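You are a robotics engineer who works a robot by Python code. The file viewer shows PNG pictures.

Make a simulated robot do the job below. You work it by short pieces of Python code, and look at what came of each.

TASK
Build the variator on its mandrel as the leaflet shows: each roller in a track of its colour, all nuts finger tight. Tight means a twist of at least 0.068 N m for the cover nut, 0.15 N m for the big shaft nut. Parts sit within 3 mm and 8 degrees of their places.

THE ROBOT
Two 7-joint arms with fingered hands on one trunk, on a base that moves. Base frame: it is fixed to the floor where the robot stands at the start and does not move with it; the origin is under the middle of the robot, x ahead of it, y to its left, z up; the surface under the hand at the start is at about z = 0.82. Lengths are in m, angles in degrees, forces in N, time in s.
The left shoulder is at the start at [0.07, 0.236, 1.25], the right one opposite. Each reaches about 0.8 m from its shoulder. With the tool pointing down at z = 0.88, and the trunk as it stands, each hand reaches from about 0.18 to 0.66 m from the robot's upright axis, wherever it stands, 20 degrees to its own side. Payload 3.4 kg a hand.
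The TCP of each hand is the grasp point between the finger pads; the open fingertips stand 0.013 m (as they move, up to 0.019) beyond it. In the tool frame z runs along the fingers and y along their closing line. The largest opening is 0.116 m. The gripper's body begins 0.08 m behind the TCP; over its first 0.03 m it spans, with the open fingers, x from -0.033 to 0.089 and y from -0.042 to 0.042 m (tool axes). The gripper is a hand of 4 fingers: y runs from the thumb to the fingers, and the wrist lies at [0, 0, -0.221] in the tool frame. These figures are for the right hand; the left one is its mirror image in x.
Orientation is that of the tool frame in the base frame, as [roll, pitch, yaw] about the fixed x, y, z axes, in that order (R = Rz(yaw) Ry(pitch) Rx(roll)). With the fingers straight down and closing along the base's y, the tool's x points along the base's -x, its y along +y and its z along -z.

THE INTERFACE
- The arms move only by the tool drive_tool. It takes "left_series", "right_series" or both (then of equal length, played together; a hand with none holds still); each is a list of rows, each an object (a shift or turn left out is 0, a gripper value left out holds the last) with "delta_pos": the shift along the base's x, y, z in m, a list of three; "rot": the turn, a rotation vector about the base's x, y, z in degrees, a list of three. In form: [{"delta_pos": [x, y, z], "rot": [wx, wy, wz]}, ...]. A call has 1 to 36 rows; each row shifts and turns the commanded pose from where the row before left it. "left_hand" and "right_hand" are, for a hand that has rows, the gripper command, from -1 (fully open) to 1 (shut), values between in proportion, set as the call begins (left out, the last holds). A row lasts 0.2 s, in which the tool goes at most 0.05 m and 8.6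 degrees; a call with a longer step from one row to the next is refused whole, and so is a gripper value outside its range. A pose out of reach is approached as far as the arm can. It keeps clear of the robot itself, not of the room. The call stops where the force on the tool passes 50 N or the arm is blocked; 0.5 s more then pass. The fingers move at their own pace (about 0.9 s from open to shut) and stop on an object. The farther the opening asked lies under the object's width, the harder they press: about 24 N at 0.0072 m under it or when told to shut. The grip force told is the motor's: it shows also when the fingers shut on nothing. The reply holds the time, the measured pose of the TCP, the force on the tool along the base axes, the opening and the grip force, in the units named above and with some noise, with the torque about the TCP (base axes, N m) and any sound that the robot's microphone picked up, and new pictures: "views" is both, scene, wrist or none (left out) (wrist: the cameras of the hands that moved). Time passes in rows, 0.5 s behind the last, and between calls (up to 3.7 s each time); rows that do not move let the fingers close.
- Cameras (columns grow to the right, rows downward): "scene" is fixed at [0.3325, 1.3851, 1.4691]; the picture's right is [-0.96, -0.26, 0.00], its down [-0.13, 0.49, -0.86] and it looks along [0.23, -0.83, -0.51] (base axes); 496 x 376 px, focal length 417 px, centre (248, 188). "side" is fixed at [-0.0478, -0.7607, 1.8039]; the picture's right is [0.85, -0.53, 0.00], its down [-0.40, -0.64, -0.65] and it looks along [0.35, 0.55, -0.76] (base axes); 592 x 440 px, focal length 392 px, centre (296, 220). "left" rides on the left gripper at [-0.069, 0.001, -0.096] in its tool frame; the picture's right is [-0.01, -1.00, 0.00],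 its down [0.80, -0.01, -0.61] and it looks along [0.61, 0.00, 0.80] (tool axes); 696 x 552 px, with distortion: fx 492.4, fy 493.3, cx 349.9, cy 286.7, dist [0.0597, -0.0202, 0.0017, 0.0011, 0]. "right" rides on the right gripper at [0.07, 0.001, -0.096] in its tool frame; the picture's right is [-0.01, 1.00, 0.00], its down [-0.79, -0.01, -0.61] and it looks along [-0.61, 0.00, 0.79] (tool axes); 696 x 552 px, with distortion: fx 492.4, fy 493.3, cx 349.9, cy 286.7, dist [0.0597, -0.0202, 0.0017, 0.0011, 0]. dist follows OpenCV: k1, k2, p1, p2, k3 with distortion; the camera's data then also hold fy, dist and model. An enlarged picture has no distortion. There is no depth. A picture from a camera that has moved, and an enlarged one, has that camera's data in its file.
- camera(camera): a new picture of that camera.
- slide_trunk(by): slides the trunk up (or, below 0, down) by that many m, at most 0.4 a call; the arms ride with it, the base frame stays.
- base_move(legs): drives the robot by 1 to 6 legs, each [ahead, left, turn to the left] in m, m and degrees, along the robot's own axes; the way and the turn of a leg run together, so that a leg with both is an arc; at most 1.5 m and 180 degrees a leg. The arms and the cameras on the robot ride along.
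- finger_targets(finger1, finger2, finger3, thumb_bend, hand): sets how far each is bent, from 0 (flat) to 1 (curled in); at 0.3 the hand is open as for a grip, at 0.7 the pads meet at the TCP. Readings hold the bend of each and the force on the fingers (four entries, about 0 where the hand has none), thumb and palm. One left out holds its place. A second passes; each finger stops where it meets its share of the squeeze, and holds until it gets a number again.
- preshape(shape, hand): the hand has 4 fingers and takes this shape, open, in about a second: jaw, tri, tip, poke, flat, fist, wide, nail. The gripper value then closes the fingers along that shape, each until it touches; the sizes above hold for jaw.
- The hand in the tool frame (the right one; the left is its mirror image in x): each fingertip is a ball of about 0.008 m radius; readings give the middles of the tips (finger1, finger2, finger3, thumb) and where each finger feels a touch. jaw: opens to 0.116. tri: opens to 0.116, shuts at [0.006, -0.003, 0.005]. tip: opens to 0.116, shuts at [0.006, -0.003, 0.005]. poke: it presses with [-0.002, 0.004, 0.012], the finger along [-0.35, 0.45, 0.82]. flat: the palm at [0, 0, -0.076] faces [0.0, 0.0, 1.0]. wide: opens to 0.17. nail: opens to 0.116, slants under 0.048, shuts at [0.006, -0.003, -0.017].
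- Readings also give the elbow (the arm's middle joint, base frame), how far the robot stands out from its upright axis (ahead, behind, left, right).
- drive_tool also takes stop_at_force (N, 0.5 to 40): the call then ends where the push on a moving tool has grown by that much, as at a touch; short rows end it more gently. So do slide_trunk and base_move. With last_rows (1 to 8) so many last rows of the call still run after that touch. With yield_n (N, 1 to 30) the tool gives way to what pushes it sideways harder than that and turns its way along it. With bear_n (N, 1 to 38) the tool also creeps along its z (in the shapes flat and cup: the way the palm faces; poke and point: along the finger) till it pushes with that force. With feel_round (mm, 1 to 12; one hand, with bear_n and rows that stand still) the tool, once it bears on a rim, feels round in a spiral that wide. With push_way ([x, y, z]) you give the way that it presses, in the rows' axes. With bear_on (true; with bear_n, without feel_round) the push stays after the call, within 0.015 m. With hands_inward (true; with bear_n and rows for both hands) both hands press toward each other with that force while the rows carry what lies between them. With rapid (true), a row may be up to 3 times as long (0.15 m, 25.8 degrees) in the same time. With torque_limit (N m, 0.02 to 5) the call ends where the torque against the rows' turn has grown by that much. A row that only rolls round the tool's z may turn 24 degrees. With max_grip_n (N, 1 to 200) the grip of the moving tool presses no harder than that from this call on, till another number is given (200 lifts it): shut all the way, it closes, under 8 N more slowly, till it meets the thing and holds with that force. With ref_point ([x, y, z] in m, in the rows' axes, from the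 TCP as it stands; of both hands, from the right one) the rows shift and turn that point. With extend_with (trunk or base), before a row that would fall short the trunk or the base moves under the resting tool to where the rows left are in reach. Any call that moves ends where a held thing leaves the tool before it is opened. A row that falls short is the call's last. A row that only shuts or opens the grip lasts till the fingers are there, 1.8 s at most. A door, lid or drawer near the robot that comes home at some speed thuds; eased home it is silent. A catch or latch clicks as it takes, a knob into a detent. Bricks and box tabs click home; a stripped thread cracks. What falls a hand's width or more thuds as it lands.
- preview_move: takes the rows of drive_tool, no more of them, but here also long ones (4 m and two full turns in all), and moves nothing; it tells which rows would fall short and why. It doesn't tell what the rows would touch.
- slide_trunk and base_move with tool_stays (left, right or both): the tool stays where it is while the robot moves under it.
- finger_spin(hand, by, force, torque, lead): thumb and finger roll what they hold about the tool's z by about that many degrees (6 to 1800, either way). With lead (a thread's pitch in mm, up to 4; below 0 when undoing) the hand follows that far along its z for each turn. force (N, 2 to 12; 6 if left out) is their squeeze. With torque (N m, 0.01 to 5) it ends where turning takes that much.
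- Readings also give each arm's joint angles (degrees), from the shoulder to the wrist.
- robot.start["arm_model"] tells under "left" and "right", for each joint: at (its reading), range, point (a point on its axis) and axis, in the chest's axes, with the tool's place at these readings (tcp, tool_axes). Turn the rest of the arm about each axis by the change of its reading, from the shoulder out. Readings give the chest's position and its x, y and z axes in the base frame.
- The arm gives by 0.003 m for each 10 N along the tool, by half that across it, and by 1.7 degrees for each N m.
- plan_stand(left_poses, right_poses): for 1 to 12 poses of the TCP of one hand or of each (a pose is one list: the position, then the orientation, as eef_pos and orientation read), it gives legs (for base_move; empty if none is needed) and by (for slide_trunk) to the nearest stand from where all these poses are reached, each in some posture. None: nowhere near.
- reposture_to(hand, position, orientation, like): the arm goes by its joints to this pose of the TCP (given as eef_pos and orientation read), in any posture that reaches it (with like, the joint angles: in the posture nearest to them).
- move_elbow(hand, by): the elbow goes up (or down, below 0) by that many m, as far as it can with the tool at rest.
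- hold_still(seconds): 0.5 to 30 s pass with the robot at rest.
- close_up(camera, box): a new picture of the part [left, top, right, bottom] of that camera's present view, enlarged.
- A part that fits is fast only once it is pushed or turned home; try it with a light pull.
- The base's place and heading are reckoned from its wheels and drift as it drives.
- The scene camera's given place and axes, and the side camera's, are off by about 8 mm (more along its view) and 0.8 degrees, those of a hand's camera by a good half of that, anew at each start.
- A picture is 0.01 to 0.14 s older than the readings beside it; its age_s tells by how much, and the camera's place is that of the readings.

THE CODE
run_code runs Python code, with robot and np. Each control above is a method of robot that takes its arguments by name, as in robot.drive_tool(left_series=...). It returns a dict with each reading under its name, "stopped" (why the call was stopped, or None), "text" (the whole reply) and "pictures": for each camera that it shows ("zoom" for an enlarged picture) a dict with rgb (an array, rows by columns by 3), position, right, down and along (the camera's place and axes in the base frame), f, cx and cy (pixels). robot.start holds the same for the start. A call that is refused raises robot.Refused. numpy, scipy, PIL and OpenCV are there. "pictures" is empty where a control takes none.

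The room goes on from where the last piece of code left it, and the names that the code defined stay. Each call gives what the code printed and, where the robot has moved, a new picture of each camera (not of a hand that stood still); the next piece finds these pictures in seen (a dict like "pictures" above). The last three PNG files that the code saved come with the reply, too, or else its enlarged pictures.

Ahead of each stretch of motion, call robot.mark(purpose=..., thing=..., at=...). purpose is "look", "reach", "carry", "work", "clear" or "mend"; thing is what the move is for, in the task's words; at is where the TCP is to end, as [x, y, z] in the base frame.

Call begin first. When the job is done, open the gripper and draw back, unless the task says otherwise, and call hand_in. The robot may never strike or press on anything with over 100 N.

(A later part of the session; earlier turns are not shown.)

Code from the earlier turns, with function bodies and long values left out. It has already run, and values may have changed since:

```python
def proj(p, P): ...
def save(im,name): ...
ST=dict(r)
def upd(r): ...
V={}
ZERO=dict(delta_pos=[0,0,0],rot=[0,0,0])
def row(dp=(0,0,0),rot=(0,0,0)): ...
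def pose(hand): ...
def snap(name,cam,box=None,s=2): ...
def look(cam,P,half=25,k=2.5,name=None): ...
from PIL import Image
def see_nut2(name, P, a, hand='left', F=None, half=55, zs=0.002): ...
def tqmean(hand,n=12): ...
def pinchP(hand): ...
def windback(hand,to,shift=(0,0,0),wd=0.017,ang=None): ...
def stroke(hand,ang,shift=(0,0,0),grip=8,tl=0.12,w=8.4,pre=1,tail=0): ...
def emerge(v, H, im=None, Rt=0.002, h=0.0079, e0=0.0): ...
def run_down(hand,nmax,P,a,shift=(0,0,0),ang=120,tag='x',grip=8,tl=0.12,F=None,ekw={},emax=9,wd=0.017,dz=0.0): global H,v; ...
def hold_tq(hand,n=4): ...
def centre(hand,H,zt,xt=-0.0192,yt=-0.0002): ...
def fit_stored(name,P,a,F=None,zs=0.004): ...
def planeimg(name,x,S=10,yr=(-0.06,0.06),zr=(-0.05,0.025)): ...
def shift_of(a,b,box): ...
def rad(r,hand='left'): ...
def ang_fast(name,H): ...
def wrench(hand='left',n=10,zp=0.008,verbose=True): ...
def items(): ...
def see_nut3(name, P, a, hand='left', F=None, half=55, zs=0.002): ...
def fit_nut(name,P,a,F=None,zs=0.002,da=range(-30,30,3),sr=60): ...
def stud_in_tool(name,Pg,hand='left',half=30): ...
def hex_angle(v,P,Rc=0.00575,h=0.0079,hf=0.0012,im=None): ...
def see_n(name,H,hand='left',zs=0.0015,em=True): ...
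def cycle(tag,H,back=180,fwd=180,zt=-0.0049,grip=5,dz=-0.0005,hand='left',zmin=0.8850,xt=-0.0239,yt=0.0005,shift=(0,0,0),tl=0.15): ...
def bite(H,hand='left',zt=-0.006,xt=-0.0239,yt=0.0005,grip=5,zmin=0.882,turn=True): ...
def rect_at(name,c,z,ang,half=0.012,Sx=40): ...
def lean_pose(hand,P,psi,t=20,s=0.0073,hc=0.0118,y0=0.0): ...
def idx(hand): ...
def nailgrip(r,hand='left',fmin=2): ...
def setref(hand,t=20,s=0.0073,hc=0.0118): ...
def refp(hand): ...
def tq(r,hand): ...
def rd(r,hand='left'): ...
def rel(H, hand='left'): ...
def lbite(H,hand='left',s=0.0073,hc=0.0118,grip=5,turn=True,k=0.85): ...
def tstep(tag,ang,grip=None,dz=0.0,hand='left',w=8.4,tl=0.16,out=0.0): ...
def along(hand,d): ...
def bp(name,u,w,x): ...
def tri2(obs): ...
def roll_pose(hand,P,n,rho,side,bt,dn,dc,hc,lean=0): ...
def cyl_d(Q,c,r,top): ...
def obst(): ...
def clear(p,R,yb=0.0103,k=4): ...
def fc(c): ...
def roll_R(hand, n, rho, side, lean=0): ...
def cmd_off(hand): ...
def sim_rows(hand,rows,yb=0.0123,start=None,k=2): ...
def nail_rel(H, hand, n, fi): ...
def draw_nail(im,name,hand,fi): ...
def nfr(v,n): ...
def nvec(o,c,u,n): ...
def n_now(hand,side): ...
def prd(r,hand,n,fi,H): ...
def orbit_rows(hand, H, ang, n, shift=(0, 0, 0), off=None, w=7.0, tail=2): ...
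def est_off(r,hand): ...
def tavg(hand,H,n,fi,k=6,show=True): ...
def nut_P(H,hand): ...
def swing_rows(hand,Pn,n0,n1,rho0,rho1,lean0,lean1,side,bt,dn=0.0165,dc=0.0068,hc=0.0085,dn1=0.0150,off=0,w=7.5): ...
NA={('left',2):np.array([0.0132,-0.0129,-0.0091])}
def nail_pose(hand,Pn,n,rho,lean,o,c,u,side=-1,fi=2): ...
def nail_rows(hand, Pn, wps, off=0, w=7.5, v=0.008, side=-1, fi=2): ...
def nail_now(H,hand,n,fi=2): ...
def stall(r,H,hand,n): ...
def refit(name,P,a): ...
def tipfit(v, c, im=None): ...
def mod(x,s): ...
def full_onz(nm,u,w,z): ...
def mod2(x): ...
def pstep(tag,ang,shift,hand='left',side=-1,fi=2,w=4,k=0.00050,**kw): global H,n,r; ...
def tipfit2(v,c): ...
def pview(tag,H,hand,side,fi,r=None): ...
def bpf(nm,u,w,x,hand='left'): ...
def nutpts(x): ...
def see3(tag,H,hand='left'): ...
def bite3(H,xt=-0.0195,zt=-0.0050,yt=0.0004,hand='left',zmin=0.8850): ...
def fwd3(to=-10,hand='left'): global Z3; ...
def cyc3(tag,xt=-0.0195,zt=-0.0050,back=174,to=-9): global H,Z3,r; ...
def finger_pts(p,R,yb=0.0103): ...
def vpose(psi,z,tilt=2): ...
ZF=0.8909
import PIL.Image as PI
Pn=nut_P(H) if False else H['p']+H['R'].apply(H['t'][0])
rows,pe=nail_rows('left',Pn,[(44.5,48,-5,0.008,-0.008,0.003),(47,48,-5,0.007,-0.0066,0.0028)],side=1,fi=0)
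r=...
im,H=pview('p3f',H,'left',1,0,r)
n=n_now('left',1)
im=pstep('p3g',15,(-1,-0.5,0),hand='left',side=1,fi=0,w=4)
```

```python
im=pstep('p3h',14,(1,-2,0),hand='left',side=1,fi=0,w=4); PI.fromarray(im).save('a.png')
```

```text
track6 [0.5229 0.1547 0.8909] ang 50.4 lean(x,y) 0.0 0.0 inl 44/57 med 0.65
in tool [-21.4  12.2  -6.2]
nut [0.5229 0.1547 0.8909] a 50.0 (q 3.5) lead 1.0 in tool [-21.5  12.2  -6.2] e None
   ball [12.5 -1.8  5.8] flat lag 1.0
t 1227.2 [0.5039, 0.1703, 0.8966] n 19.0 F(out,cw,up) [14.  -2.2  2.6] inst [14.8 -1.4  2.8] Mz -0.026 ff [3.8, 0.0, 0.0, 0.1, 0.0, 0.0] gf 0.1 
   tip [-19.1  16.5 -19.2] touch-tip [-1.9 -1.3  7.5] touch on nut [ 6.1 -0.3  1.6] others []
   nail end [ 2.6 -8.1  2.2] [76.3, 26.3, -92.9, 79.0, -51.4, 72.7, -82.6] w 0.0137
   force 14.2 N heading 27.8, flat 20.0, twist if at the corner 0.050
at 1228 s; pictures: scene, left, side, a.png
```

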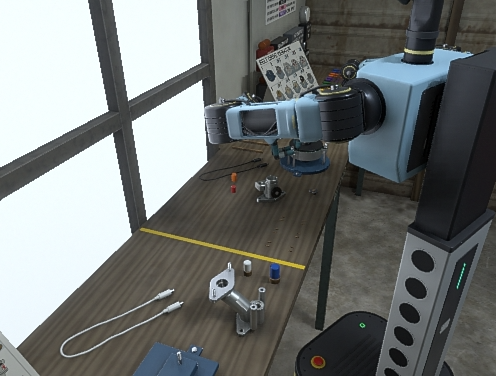

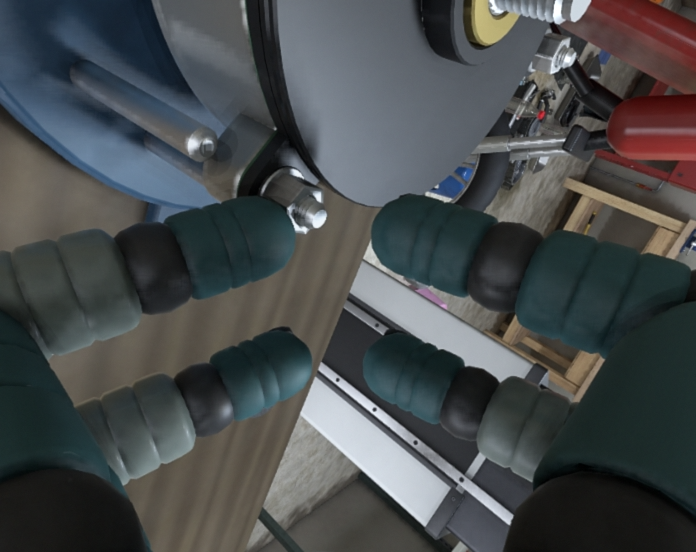

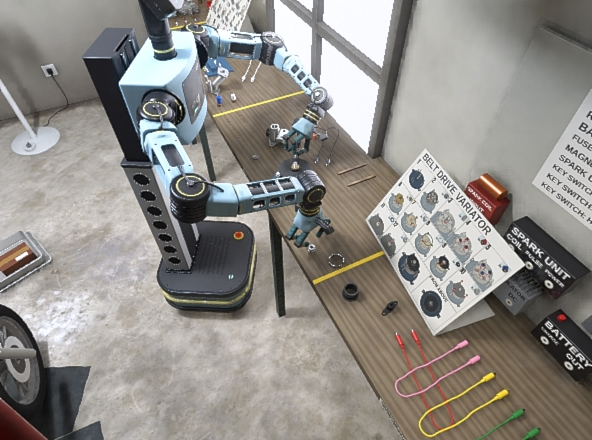

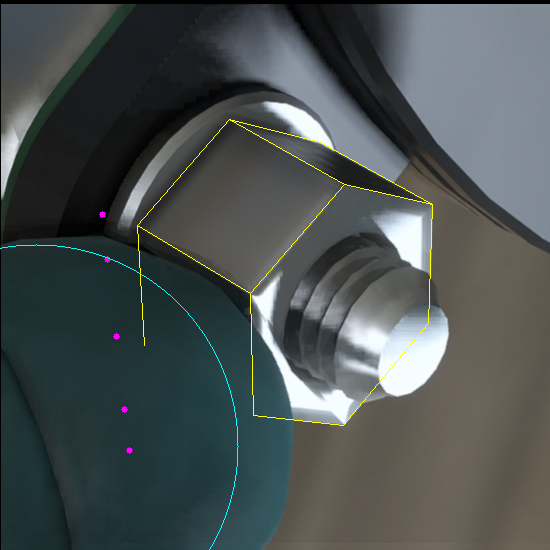

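```python
im=pstep('p3i',14,(0,0.7,-0.5),hand='left',side=1,fi=0,w=4); PI.fromarray(im).save('a.png')
```

```text
track6 [0.523  0.1557 0.8909] ang 40.2 lean(x,y) 0.0 0.0 inl 50/60 med 0.67
in tool [-22.1  11.8  -6.7]
nut [0.523  0.1557 0.8909] a 39.5 (q 4.9) lead 4.6 in tool [-22.1  11.8  -6.8] e None
   ball [12.4 -2.6  5.1] flat lag 4.6
t 1233.8 [0.5074, 0.1763, 0.8968] n 4.9 F(out,cw,up) [13.1 -6.5  3.9] inst [13.4 -7.3  4.1] Mz -0.004 ff [4.0, 0.1, 0.0, 0.1, 0.1, 0.0] gf 0.0 
   tip [-19.1  16.5 -19.2] touch-tip [-2.1 -2.1  6.6] touch on nut [ 6.1 -0.7  2. ] others []
   nail end [ 2.5 -8.8  1.5] [76.8, 18.0, -92.7, 66.8, -51.3, 86.0, -94.8] w 0.0141
   force 14.6 N heading 31.3, flat 9.5, twist if at the corner 0.066
at 1235 s; pictures: scene, left, side, a.png
```

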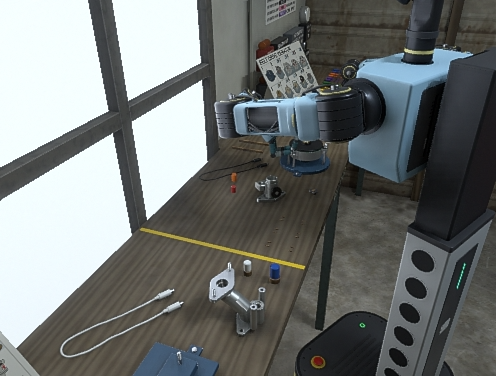

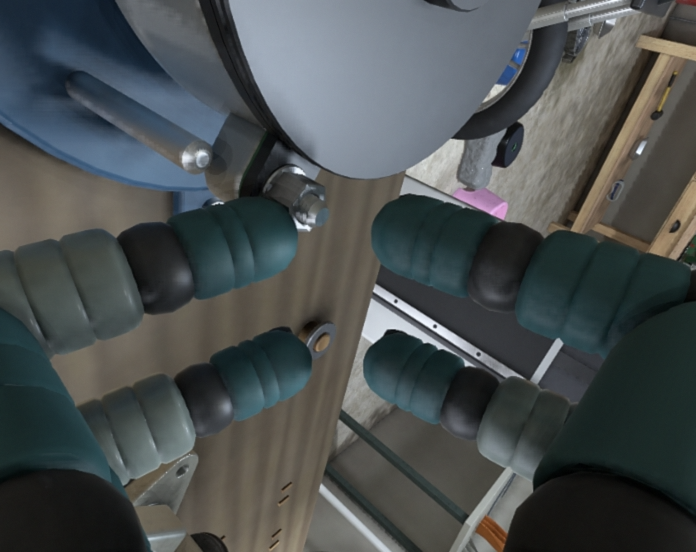

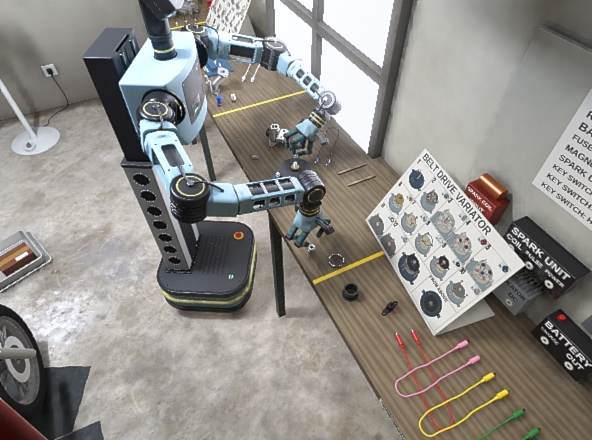

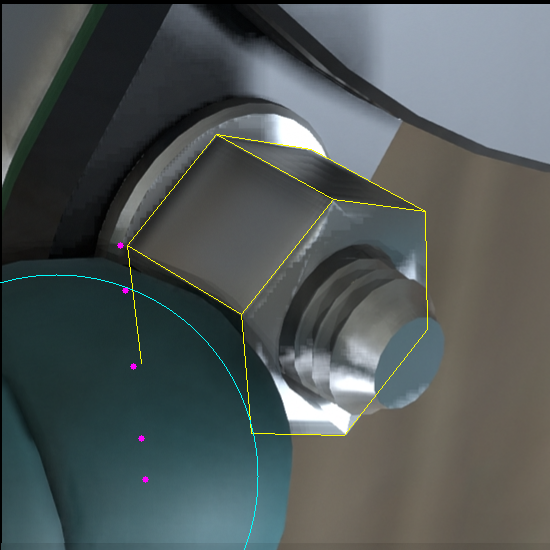

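```python
im=pstep('p3j',10,(-2,-0.3,0),hand='left',side=1,fi=0,w=3.4); PI.fromarray(im).save('a.png')
```

```text
track6 [0.5229 0.1569 0.8909] ang 44.0 lean(x,y) 0.0 0.0 inl 31/42 med 0.75
in tool [-22.6  13.3  -6.9]
nut [0.5228 0.1568 0.8909] a 35.5 (q 2.7) lead 10.2 in tool [-22.7  13.3  -6.9] e None
   ball [11.3 -3.   6.2] flat lag 10.2
t 1239.9 [0.5105, 0.1808, 0.8974] n 355.3 F(out,cw,up) [15.2 -8.1  3.8] inst [ 20.2 -10.2   7.2] Mz -0.061 ff [4.1, 0.1, 0.0, 0.0, 0.1, 0.0] gf 0.1 
   tip [-19.1  16.5 -19.2] touch-tip [-0.3  0.   7.6] touch on nut [ 5.7 -3.2  1.1] others []
   nail end [ 1.4 -9.3  2.6] [77.5, 12.1, -93.2, 58.8, -52.4, 94.1, -102.9] w 0.014
   force 17.2 N heading 23.3, flat 365.5, twist if at the corner 0.074
at 1241 s; pictures: scene, left, side, a.png
```

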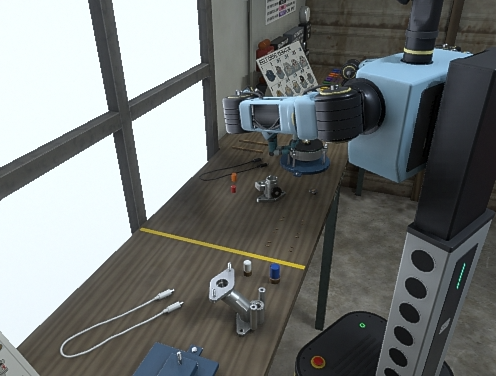

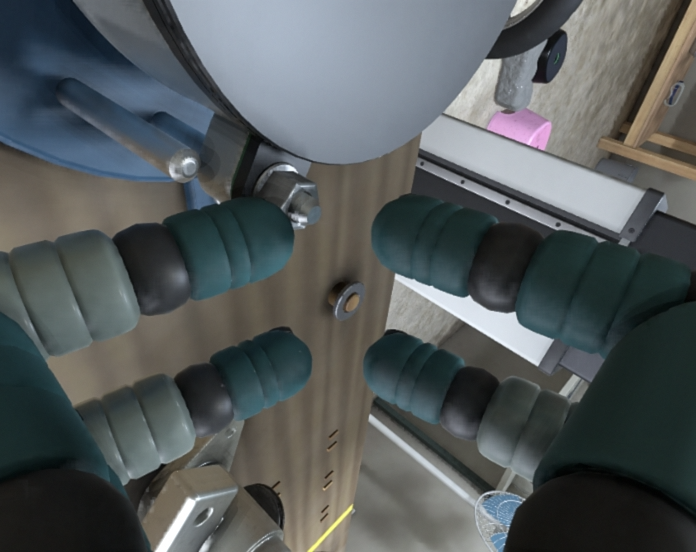

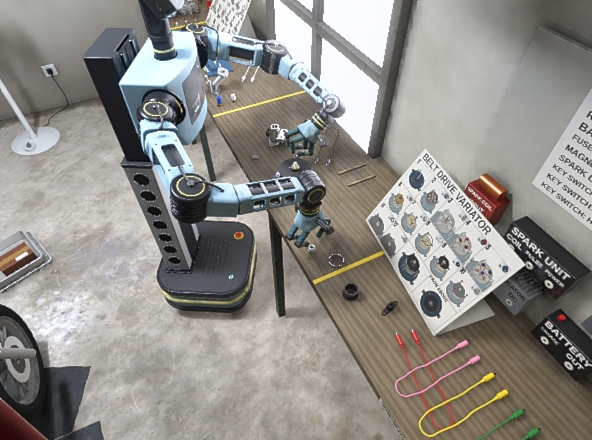

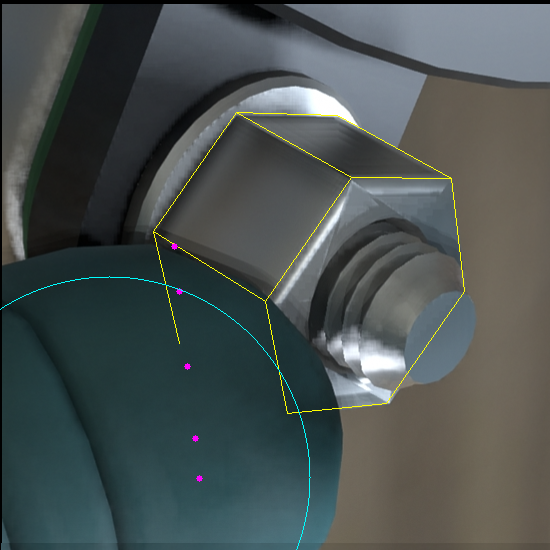

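```python
robot.mark(purpose='reach',thing='third small flange nut: next flat',at=[0.503,0.155,0.899])
Pn=np.array([0.5247,0.1558,ZF])
p0,R0=pose('left'); F=np.array(r['left_mean force']); off=-0.0005*F
print('cmd rel',(nfr(p0+off+R0.apply(NA['left',0])-Pn,n)*1000).round(1))
nn=n-360 if n>180 else n
wps=[(nn,48,-5,0.002,-0.009,0.002),(nn,48,-5,0.009,-0.009,0.004),(nn+10,48,-5,0.012,-0.008,0.005),(55,48,-5,0.012,-0.007,0.005),(65.5,48,-5,0.008,-0.007,0.004)]
rows,pe=nail_rows('left',Pn,wps,off=off,side=1,fi=0)
for rw in rows[:4]: print(np.round(rw['delta_pos'],4),np.round(rw['rot'],1))
print(len(rows)); pv=robot.preview_move(left_series=rows); print(pv['text'][:400])
```

```text
cmd rel [-7.6 -7.4  0.4]
[0.0097 0.0008 0.0017] [0.2 0.4 0. ]
[ 0.007  -0.0006  0.002 ] [0. 0. 0.]
[-0.0004 -0.001   0.0005] [0. 0. 5.]
[-0.0003 -0.0009  0.0005] [-0. -0.  5.]
13
every row is in reach
left fingertips at the last pose, as now bent (base frame): [[0.529, 0.17, 0.898], [0.494, 0.184, 0.901], [0.488, 0.167, 0.923], [0.522, 0.151, 0.919]]
at 1241 s; pictures: scene, side
```

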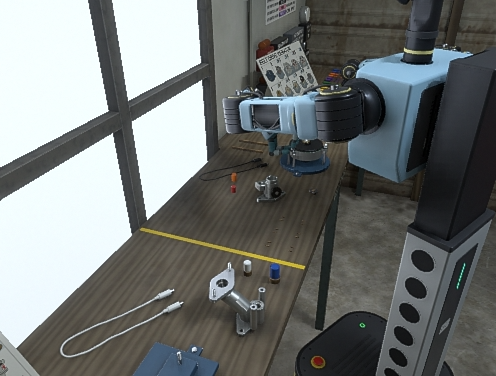

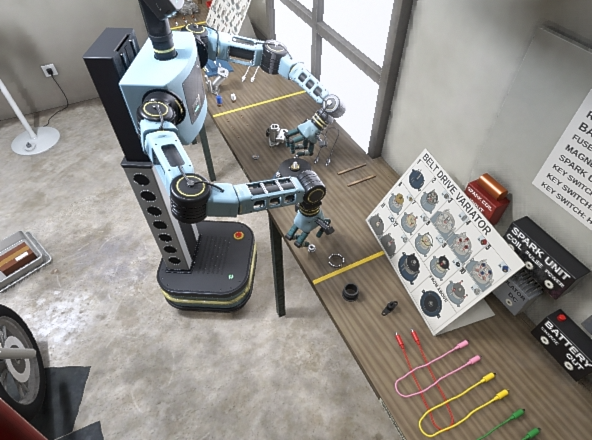

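```python
r=upd(robot.drive_tool(left_series=rows+[ZERO,ZERO]))
H['P']=Pn.copy()
im,H=pview('p3k',H,'left',1,0,r); n=n_now('left',1); print('nail end',(nail_now(H,'left',n,0)*1000).round(1),ST['left_width'],ST['left_joint angles']); PI.fromarray(im).save('a.png')
```

```text
track6 [0.5227 0.1559 0.8909] ang 33.5 lean(x,y) 0.0 0.0 inl 36/43 med 0.57
in tool [-20.2  11.4  -2.7]
nut [0.5227 0.1559 0.8909] a 33.0 (q 3.3) lead -1.2 in tool [-20.2  11.4  -2.7] e None
   ball [13.  -0.3  7.8] flat lag -1.2
t 1249.4 [0.5008, 0.1551, 0.8988] n 64.2 F(out,cw,up) [ 0.4  0.4 -0. ] inst [ 1.5  0.4 -0.1] Mz 0.024 ff [1.3, 0.0, 0.0, 0.0, 0.0, 0.1] gf 0.0 
   tip [-19.1  14.2 -17.5] touch-tip [ 2.2 -2.4  8.1] touch on nut [ 5.3 -2.8  4.4] others []
nail end [ 5.8 -6.6  3.8] 0.0131 [85.8, 42.2, -108.7, 111.7, -76.8, 25.5, -24.5]
at 1249 s; pictures: scene, left, side, a.png
```

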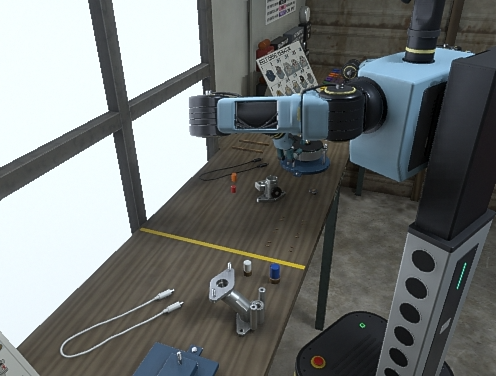

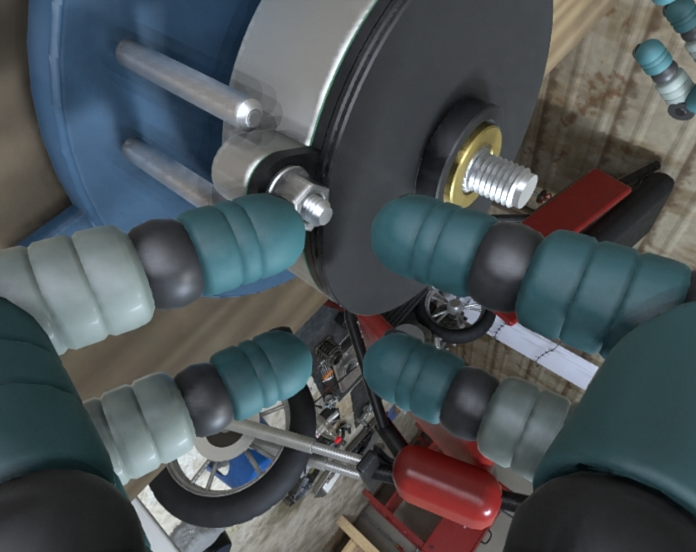

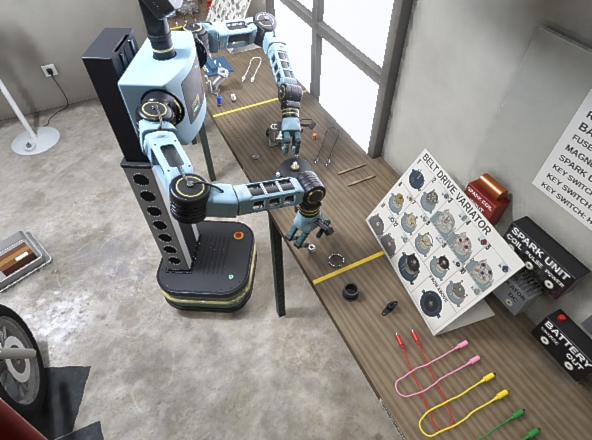

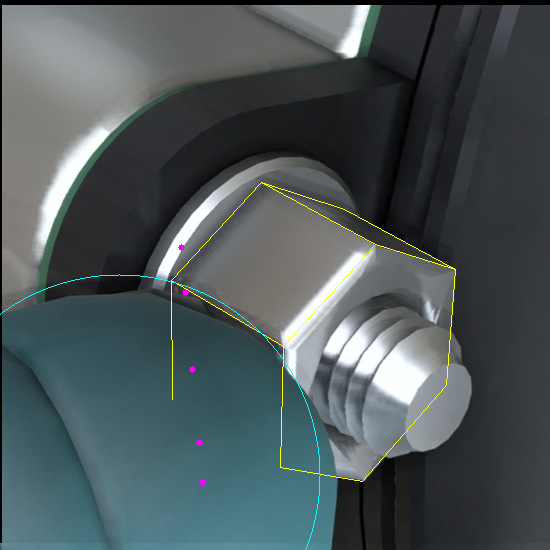

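```python
robot.mark(purpose='work',thing='third small flange nut: tighten',at=[0.500,0.157,0.898])
r=upd(robot.drive_tool(left_series=[row(nvec(-0.005,-0.0005,-0.0008,n),(0,0,0)),row(nvec(-0.005,-0.0005,-0.0012,n),(0,0,0)),ZERO,ZERO]))
im0,H=pview('p3l',H,'left',1,0,r); n=n_now('left',1); print('nail end',(nail_now(H,'left',n,0)*1000).round(1),ST['left_width']); stall(r,H,'left',n); PI.fromarray(im0).save('a.png')
if r['left_finger forces'][0]>9:
    im=pstep('p3m',12,(-1,-0.3,0),hand='left',side=1,fi=0,w=4); PI.fromarray(im).save('b.png')
```

```text
track6 [0.5241 0.1551 0.8909] ang 35.5 lean(x,y) 0.0 0.0 inl 34/45 med 0.58
in tool [-20.7  11.4  -4.8]
nut [0.5241 0.1551 0.8909] a 33.0 (q 3.3) lead -1.6 in tool [-20.6  11.4  -4.8] e None
   ball [13.1 -0.5  6.9] flat lag -1.6
t 1250.3 [0.5008, 0.1531, 0.8976] n 64.6 F(out,cw,up) [14.5  0.8  2.1] inst [15.9  0.2  3.3] Mz -0.077 ff [15.3, 0.0, 0.1, 0.1, 0.1, 0.1] gf 0.0 
   tip [-19.5  15.  -19.1] touch-tip [ 1.3 -2.9  9.2] touch on nut [ 4.3 -2.2  3.1] others []
nail end [ 4.2 -7.2  2.4] 0.0135
   force 14.6 N heading 61.4, flat 63.0, twist if at the corner 0.040
track6 [0.5224 0.1551 0.8909] ang 31.7 lean(x,y) 0.0 0.0 inl 29/41 med 0.75
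in tool [-20.5  11.1  -1.8]
nut [0.5225 0.1551 0.8909] a 29.5 (q 3.4) lead 6.4 in tool [-20.5  11.1  -1.8] e None
   ball [14.1 -0.9  9.1] flat lag 6.4
t 1251.5 [0.5009, 0.161, 0.8987] n 53.1 F(out,cw,up) [19.8 -1.6  4.4] inst [19.6 -1.   3.6] Mz 0.063 ff [20.0, 0.0, 0.0, 0.0, 0.1, 0.1] gf 0.1 
   tip [-18.8  13.8 -18.3] touch-tip [-3.5 -1.6  9.8] touch on nut [5.7 2.1 3.4] others []
   nail end [ 6.6 -7.   4.2] [79.8, 40.4, -100.6, 104.5, -64.6, 37.7, -45.7] w 0.0127
   force 19.9 N heading 57.9, flat 59.5, twist if at the corner 0.054
at 1252 s; pictures: scene, left, side, a.png, b.png
```

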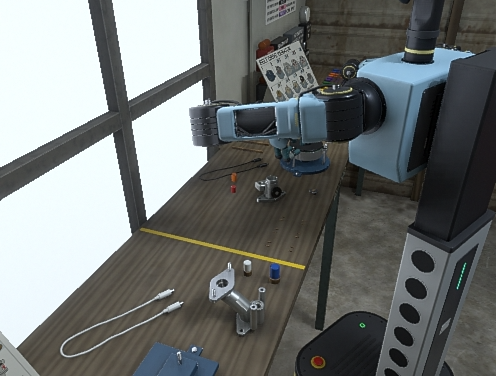

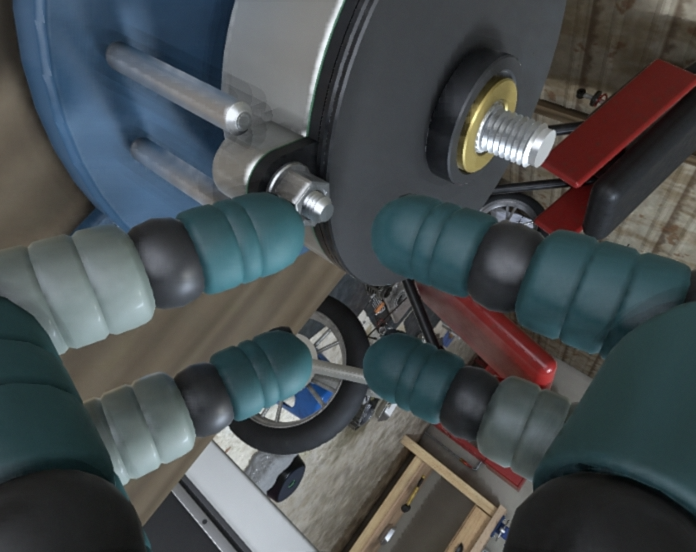

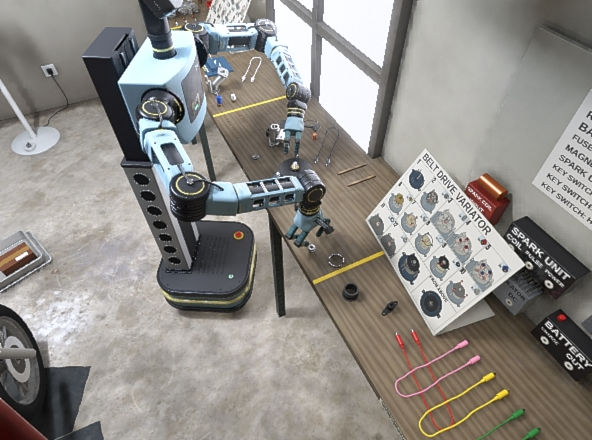

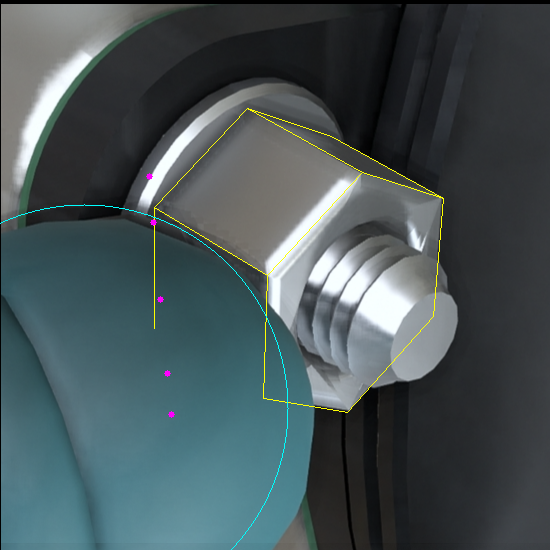

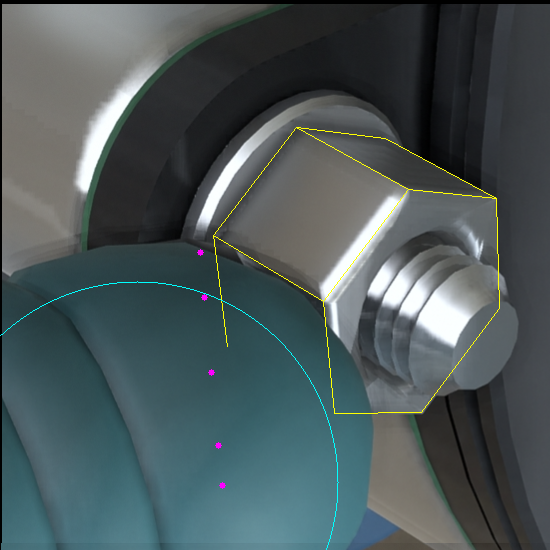

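```python
im=pstep('p3n',3,(-2,2.0,0),hand='left',side=1,fi=0,w=3); PI.fromarray(im).save('a.png')
```

```text
track6 [0.5253 0.1543 0.8909] ang 22.2 lean(x,y) 0.0 0.0 inl 32/47 med 0.61
in tool [-21.   11.4  -3.9]
nut [0.5252 0.1543 0.8909] a 21.0 (q 3.1) lead 0.6 in tool [-21.   11.4  -3.9] e None
   ball [12.3 -1.5  6.9] flat lag 0.6
t 1252.3 [0.5023, 0.1588, 0.8989] n 50.4 F(out,cw,up) [24.  -4.8  5.2] inst [25.  -5.2  4.9] Mz 0.026 ff [25.2, 0.0, 0.0, 0.0, 0.0, 0.1] gf 0.0 
   tip [-18.9  14.6 -17.6] touch-tip [-3.  -2.5  8.9] touch on nut [4.  1.1 2.6] others []
   nail end [ 4.9 -7.6  3.1] [78.8, 39.3, -99.0, 102.2, -62.3, 41.0, -49.6] w 0.0128
   force 24.5 N heading 61.6, flat 51.0, twist if at the corner 0.092
at 1252 s; pictures: scene, side, a.png
```

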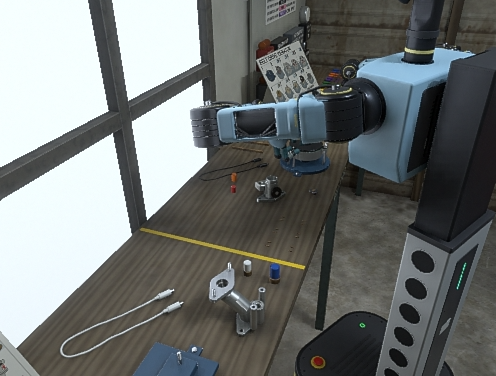

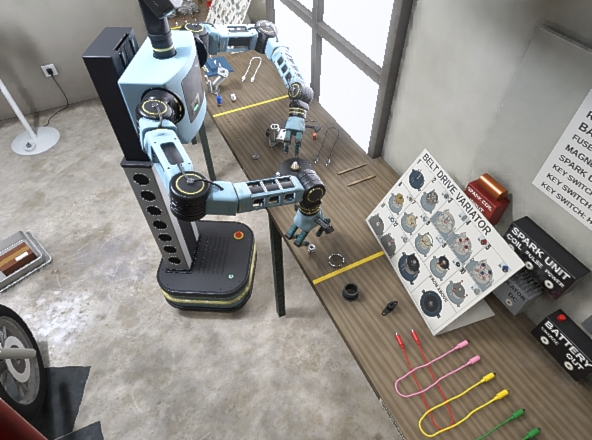

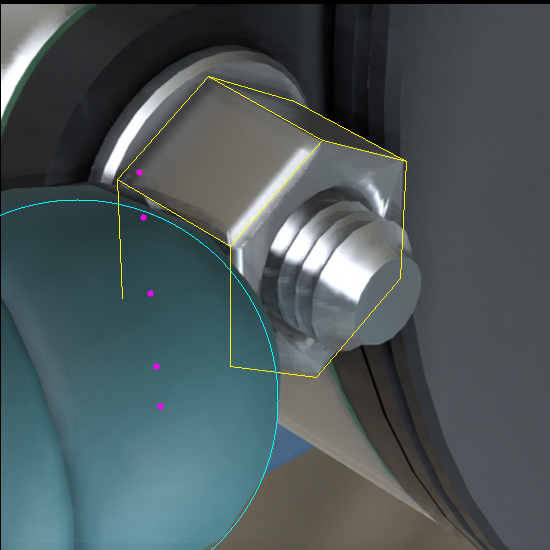

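```python
im=pstep('p3o',6,(0,0.3,0),hand='left',side=1,fi=0,w=3); PI.fromarray(im).save('a.png')
```

```text
track6 [0.5227 0.1545 0.8909] ang 16.5 lean(x,y) 0.0 0.0 inl 37/52 med 0.52
in tool [-20.2  11.5  -2.2]
nut [0.5227 0.1546 0.8909] a 15.0 (q 3.0) lead 0.6 in tool [-20.3  11.5  -2.2] e None
   ball [13.6 -0.6  8. ] flat lag 0.6
t 1253.4 [0.5018, 0.1618, 0.8995] n 44.4 F(out,cw,up) [25.7 -5.5  4.7] inst [24.8 -4.5  4.3] Mz 0.053 ff [25.7, 0.0, 0.1, 0.1, 0.0, 0.0] gf 0.0 
   tip [-18.9  14.6 -17.6] touch-tip [-3.  -2.4  9.9] touch on nut [4.6 1.9 2.9] others []
   nail end [ 6.1 -6.7  4.2] [77.3, 37.7, -96.5, 98.2, -58.8, 47.4, -57.5] w 0.0127
   force 26.3 N heading 56.5, flat 45.0, twist if at the corner 0.100
at 1253 s; pictures: scene, left, side, a.png
```

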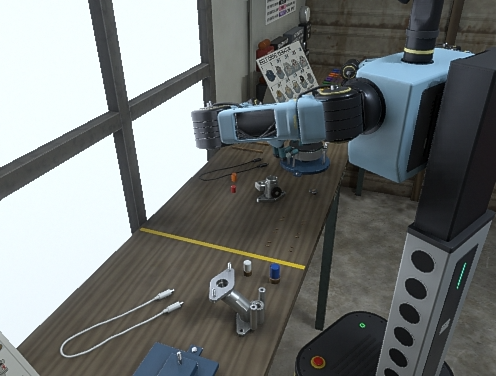

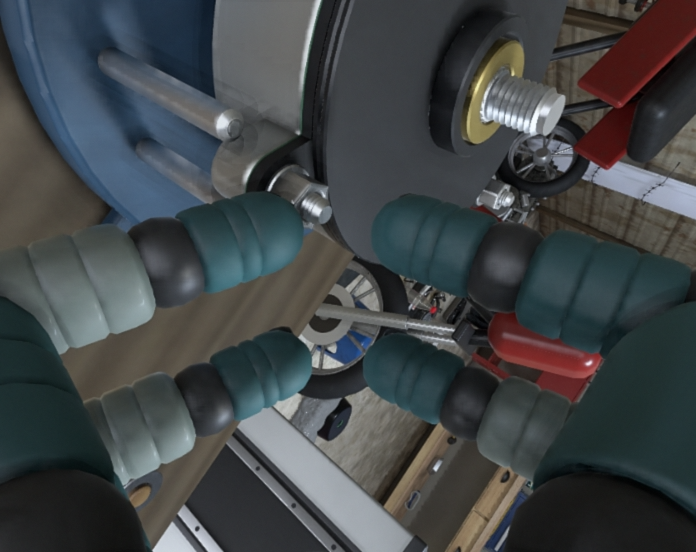

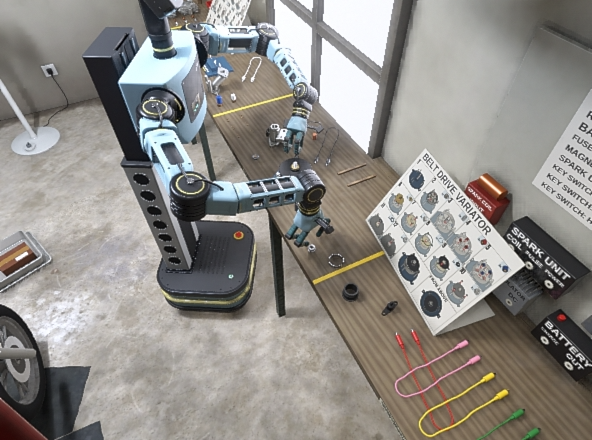

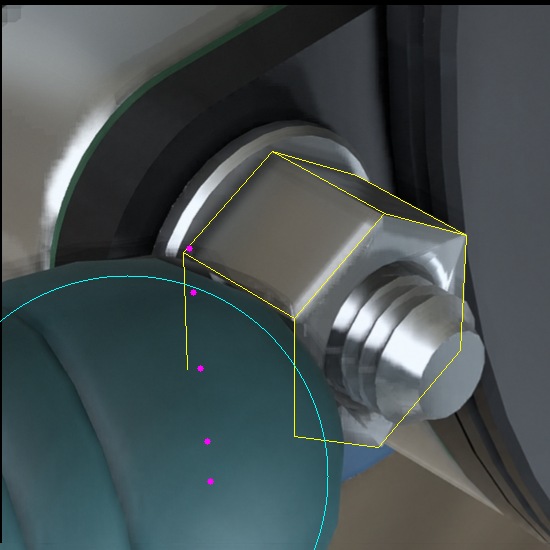

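```python
im=pstep('p3p',6,(0,0.3,0),hand='left',side=1,fi=0,w=3); PI.fromarray(im).save('a.png')
```

```text
track6 [0.5229 0.1555 0.8909] ang 10.5 lean(x,y) 0.0 0.0 inl 44/53 med 0.65
in tool [-20.   10.9  -2. ]
nut [0.523  0.1555 0.8909] a 9.0 (q 3.0) lead 0.3 in tool [-20.   10.9  -2. ] e None
   ball [13.2 -0.2  8. ] flat lag 0.3
t 1254.4 [0.5028, 0.1647, 0.8991] n 38.7 F(out,cw,up) [26.5 -7.3  4.8] inst [26.4 -6.8  4.9] Mz 0.071 ff [26.5, 0.0, 0.1, 0.1, 0.0, 0.1] gf 0.1 
   tip [-19.1  13.8 -17.1] touch-tip [-2.7 -2.5  9.8] touch on nut [4.2 2.1 3.1] others []
   nail end [ 6.6 -6.5  3.8] [76.3, 35.5, -94.7, 93.9, -56.3, 53.4, -64.1] w 0.0128
   force 27.5 N heading 54.1, flat 39.0, twist if at the corner 0.112
at 1254 s; pictures: scene, left, side, a.png
```

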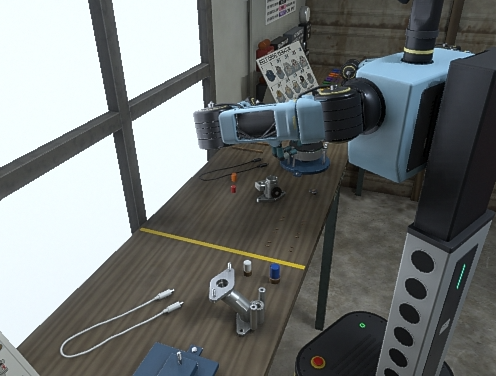

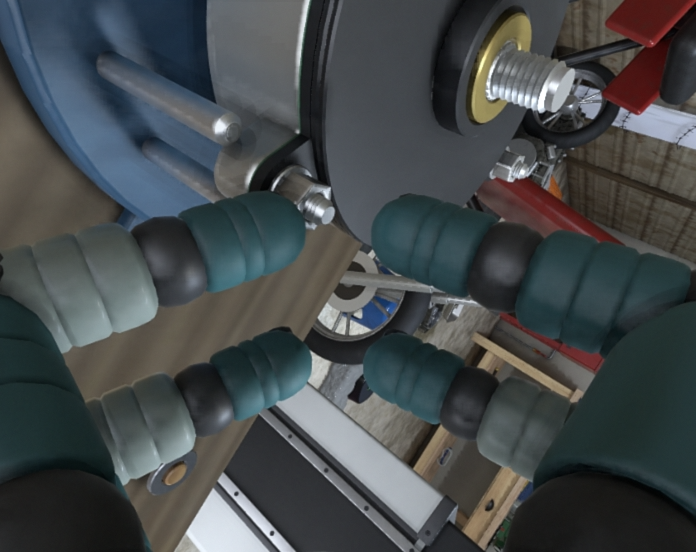

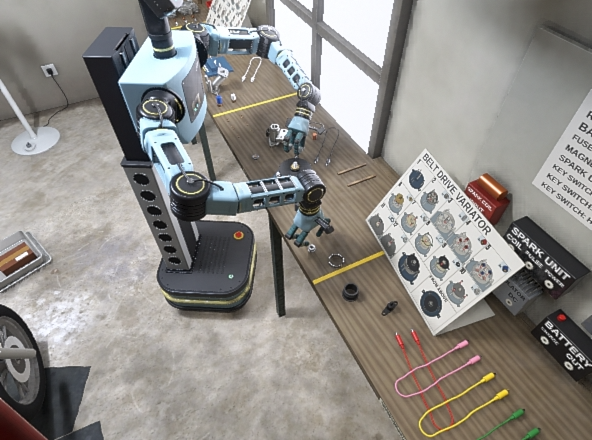

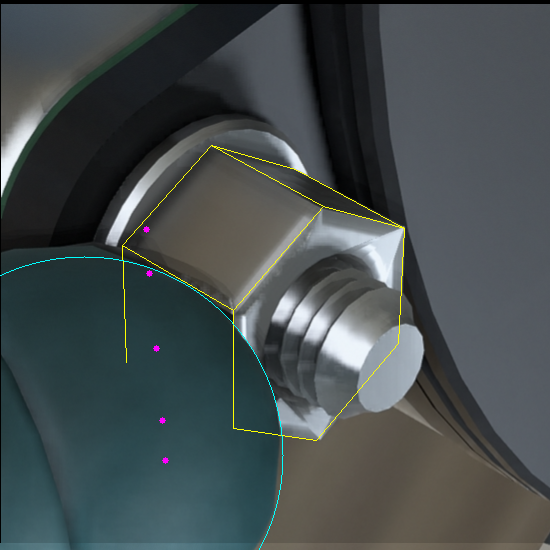

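```python
im=pstep('p3q',5,(0,0,0),hand='left',side=1,fi=0,w=2.5); PI.fromarray(im).save('a.png'); r=tavg('left',H,n,0,3)
```

```text
track6 [0.5229 0.1549 0.8909] ang 9.8 lean(x,y) 0.0 0.0 inl 42/50 med 0.61
in tool [-20.6  10.5  -2.9]
nut [0.5229 0.1549 0.8909] a 7.5 (q 3.3) lead 3.7 in tool [-20.6  10.5  -2.9] e None
   ball [12.8 -0.8  7.1] flat lag 3.7
t 1255.3 [0.504, 0.1663, 0.8983] n 33.8 F(out,cw,up) [26.8 -7.8  5.2] inst [25.4 -6.9  6. ] Mz 0.109 ff [26.6, 0.0, 0.1, 0.0, 0.0, 0.0] gf 0.2 
   tip [-19.1  13.8 -17.1] touch-tip [-3.1 -1.   9.8] touch on nut [4.8 1.7 1. ] others []
   nail end [ 6.2 -7.1  3. ] [75.8, 33.4, -93.6, 90.1, -54.5, 58.6, -69.2] w 0.0128
   force 27.9 N heading 50.0, flat 37.5, twist if at the corner 0.109
Mz 0.075 +- 0.023 F [26.6 -7.7  3.5] ff [27.1, 26.7, 26.5] touch [4.8 1.  1.9] torque by touch 0.065
at 1257 s; pictures: scene, left, side, a.png
```

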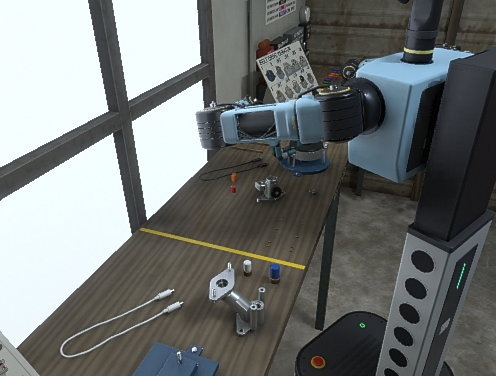

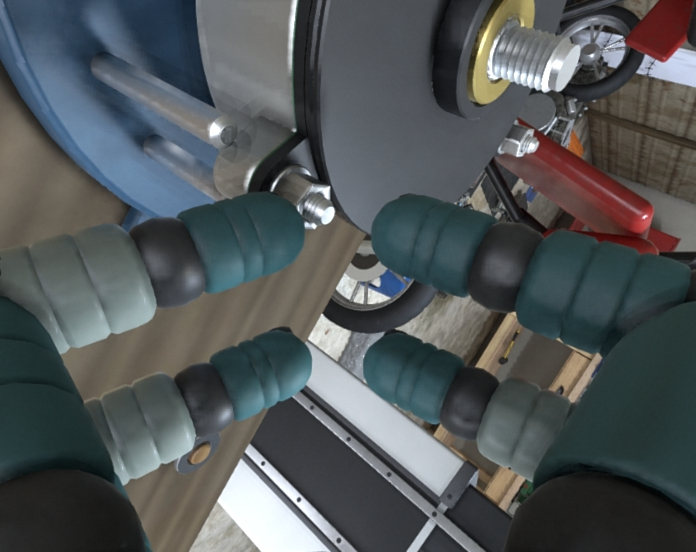

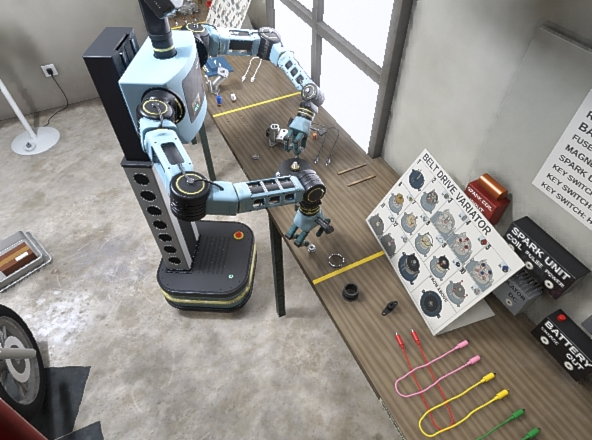

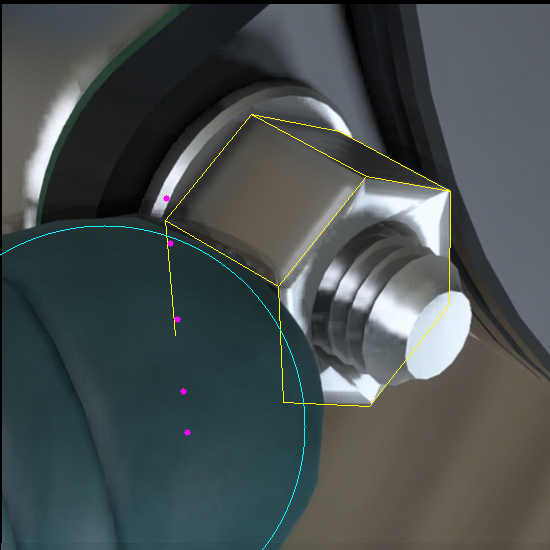

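View /tmp/rect.png

```text
The path /tmp/rect.png does not exist. Please provide a valid path.
```

```python
import os; print(os.getcwd(), os.path.exists('rect.png'))
L=Image.open('rect.png'); print(L.size); L.save('c.png')
b=robot.camera(camera='left')['pictures']['left']
u=proj(b,np.array([[0.427,0.301,0.83]]))[0]; print(u)
snap('w0','left',[150,400,260,510],s=6); save(V['w0']['rgb'],'a.png'); print(V['w0']['rgb'].shape)
im=look('side',[0.427,0.301,0.83],half=20,k=2.5); im2=look('scene',[0.427,0.301,0.83],half=20,k=2.5); save(np.hstack([im,im2]),'b.png')
```

```text
/workdir/runs/start0 True
(1500, 1150)
[207.3476 459.4623]
(660, 660, 3)
at 1257 s; pictures: c.png, a.png, b.png
```

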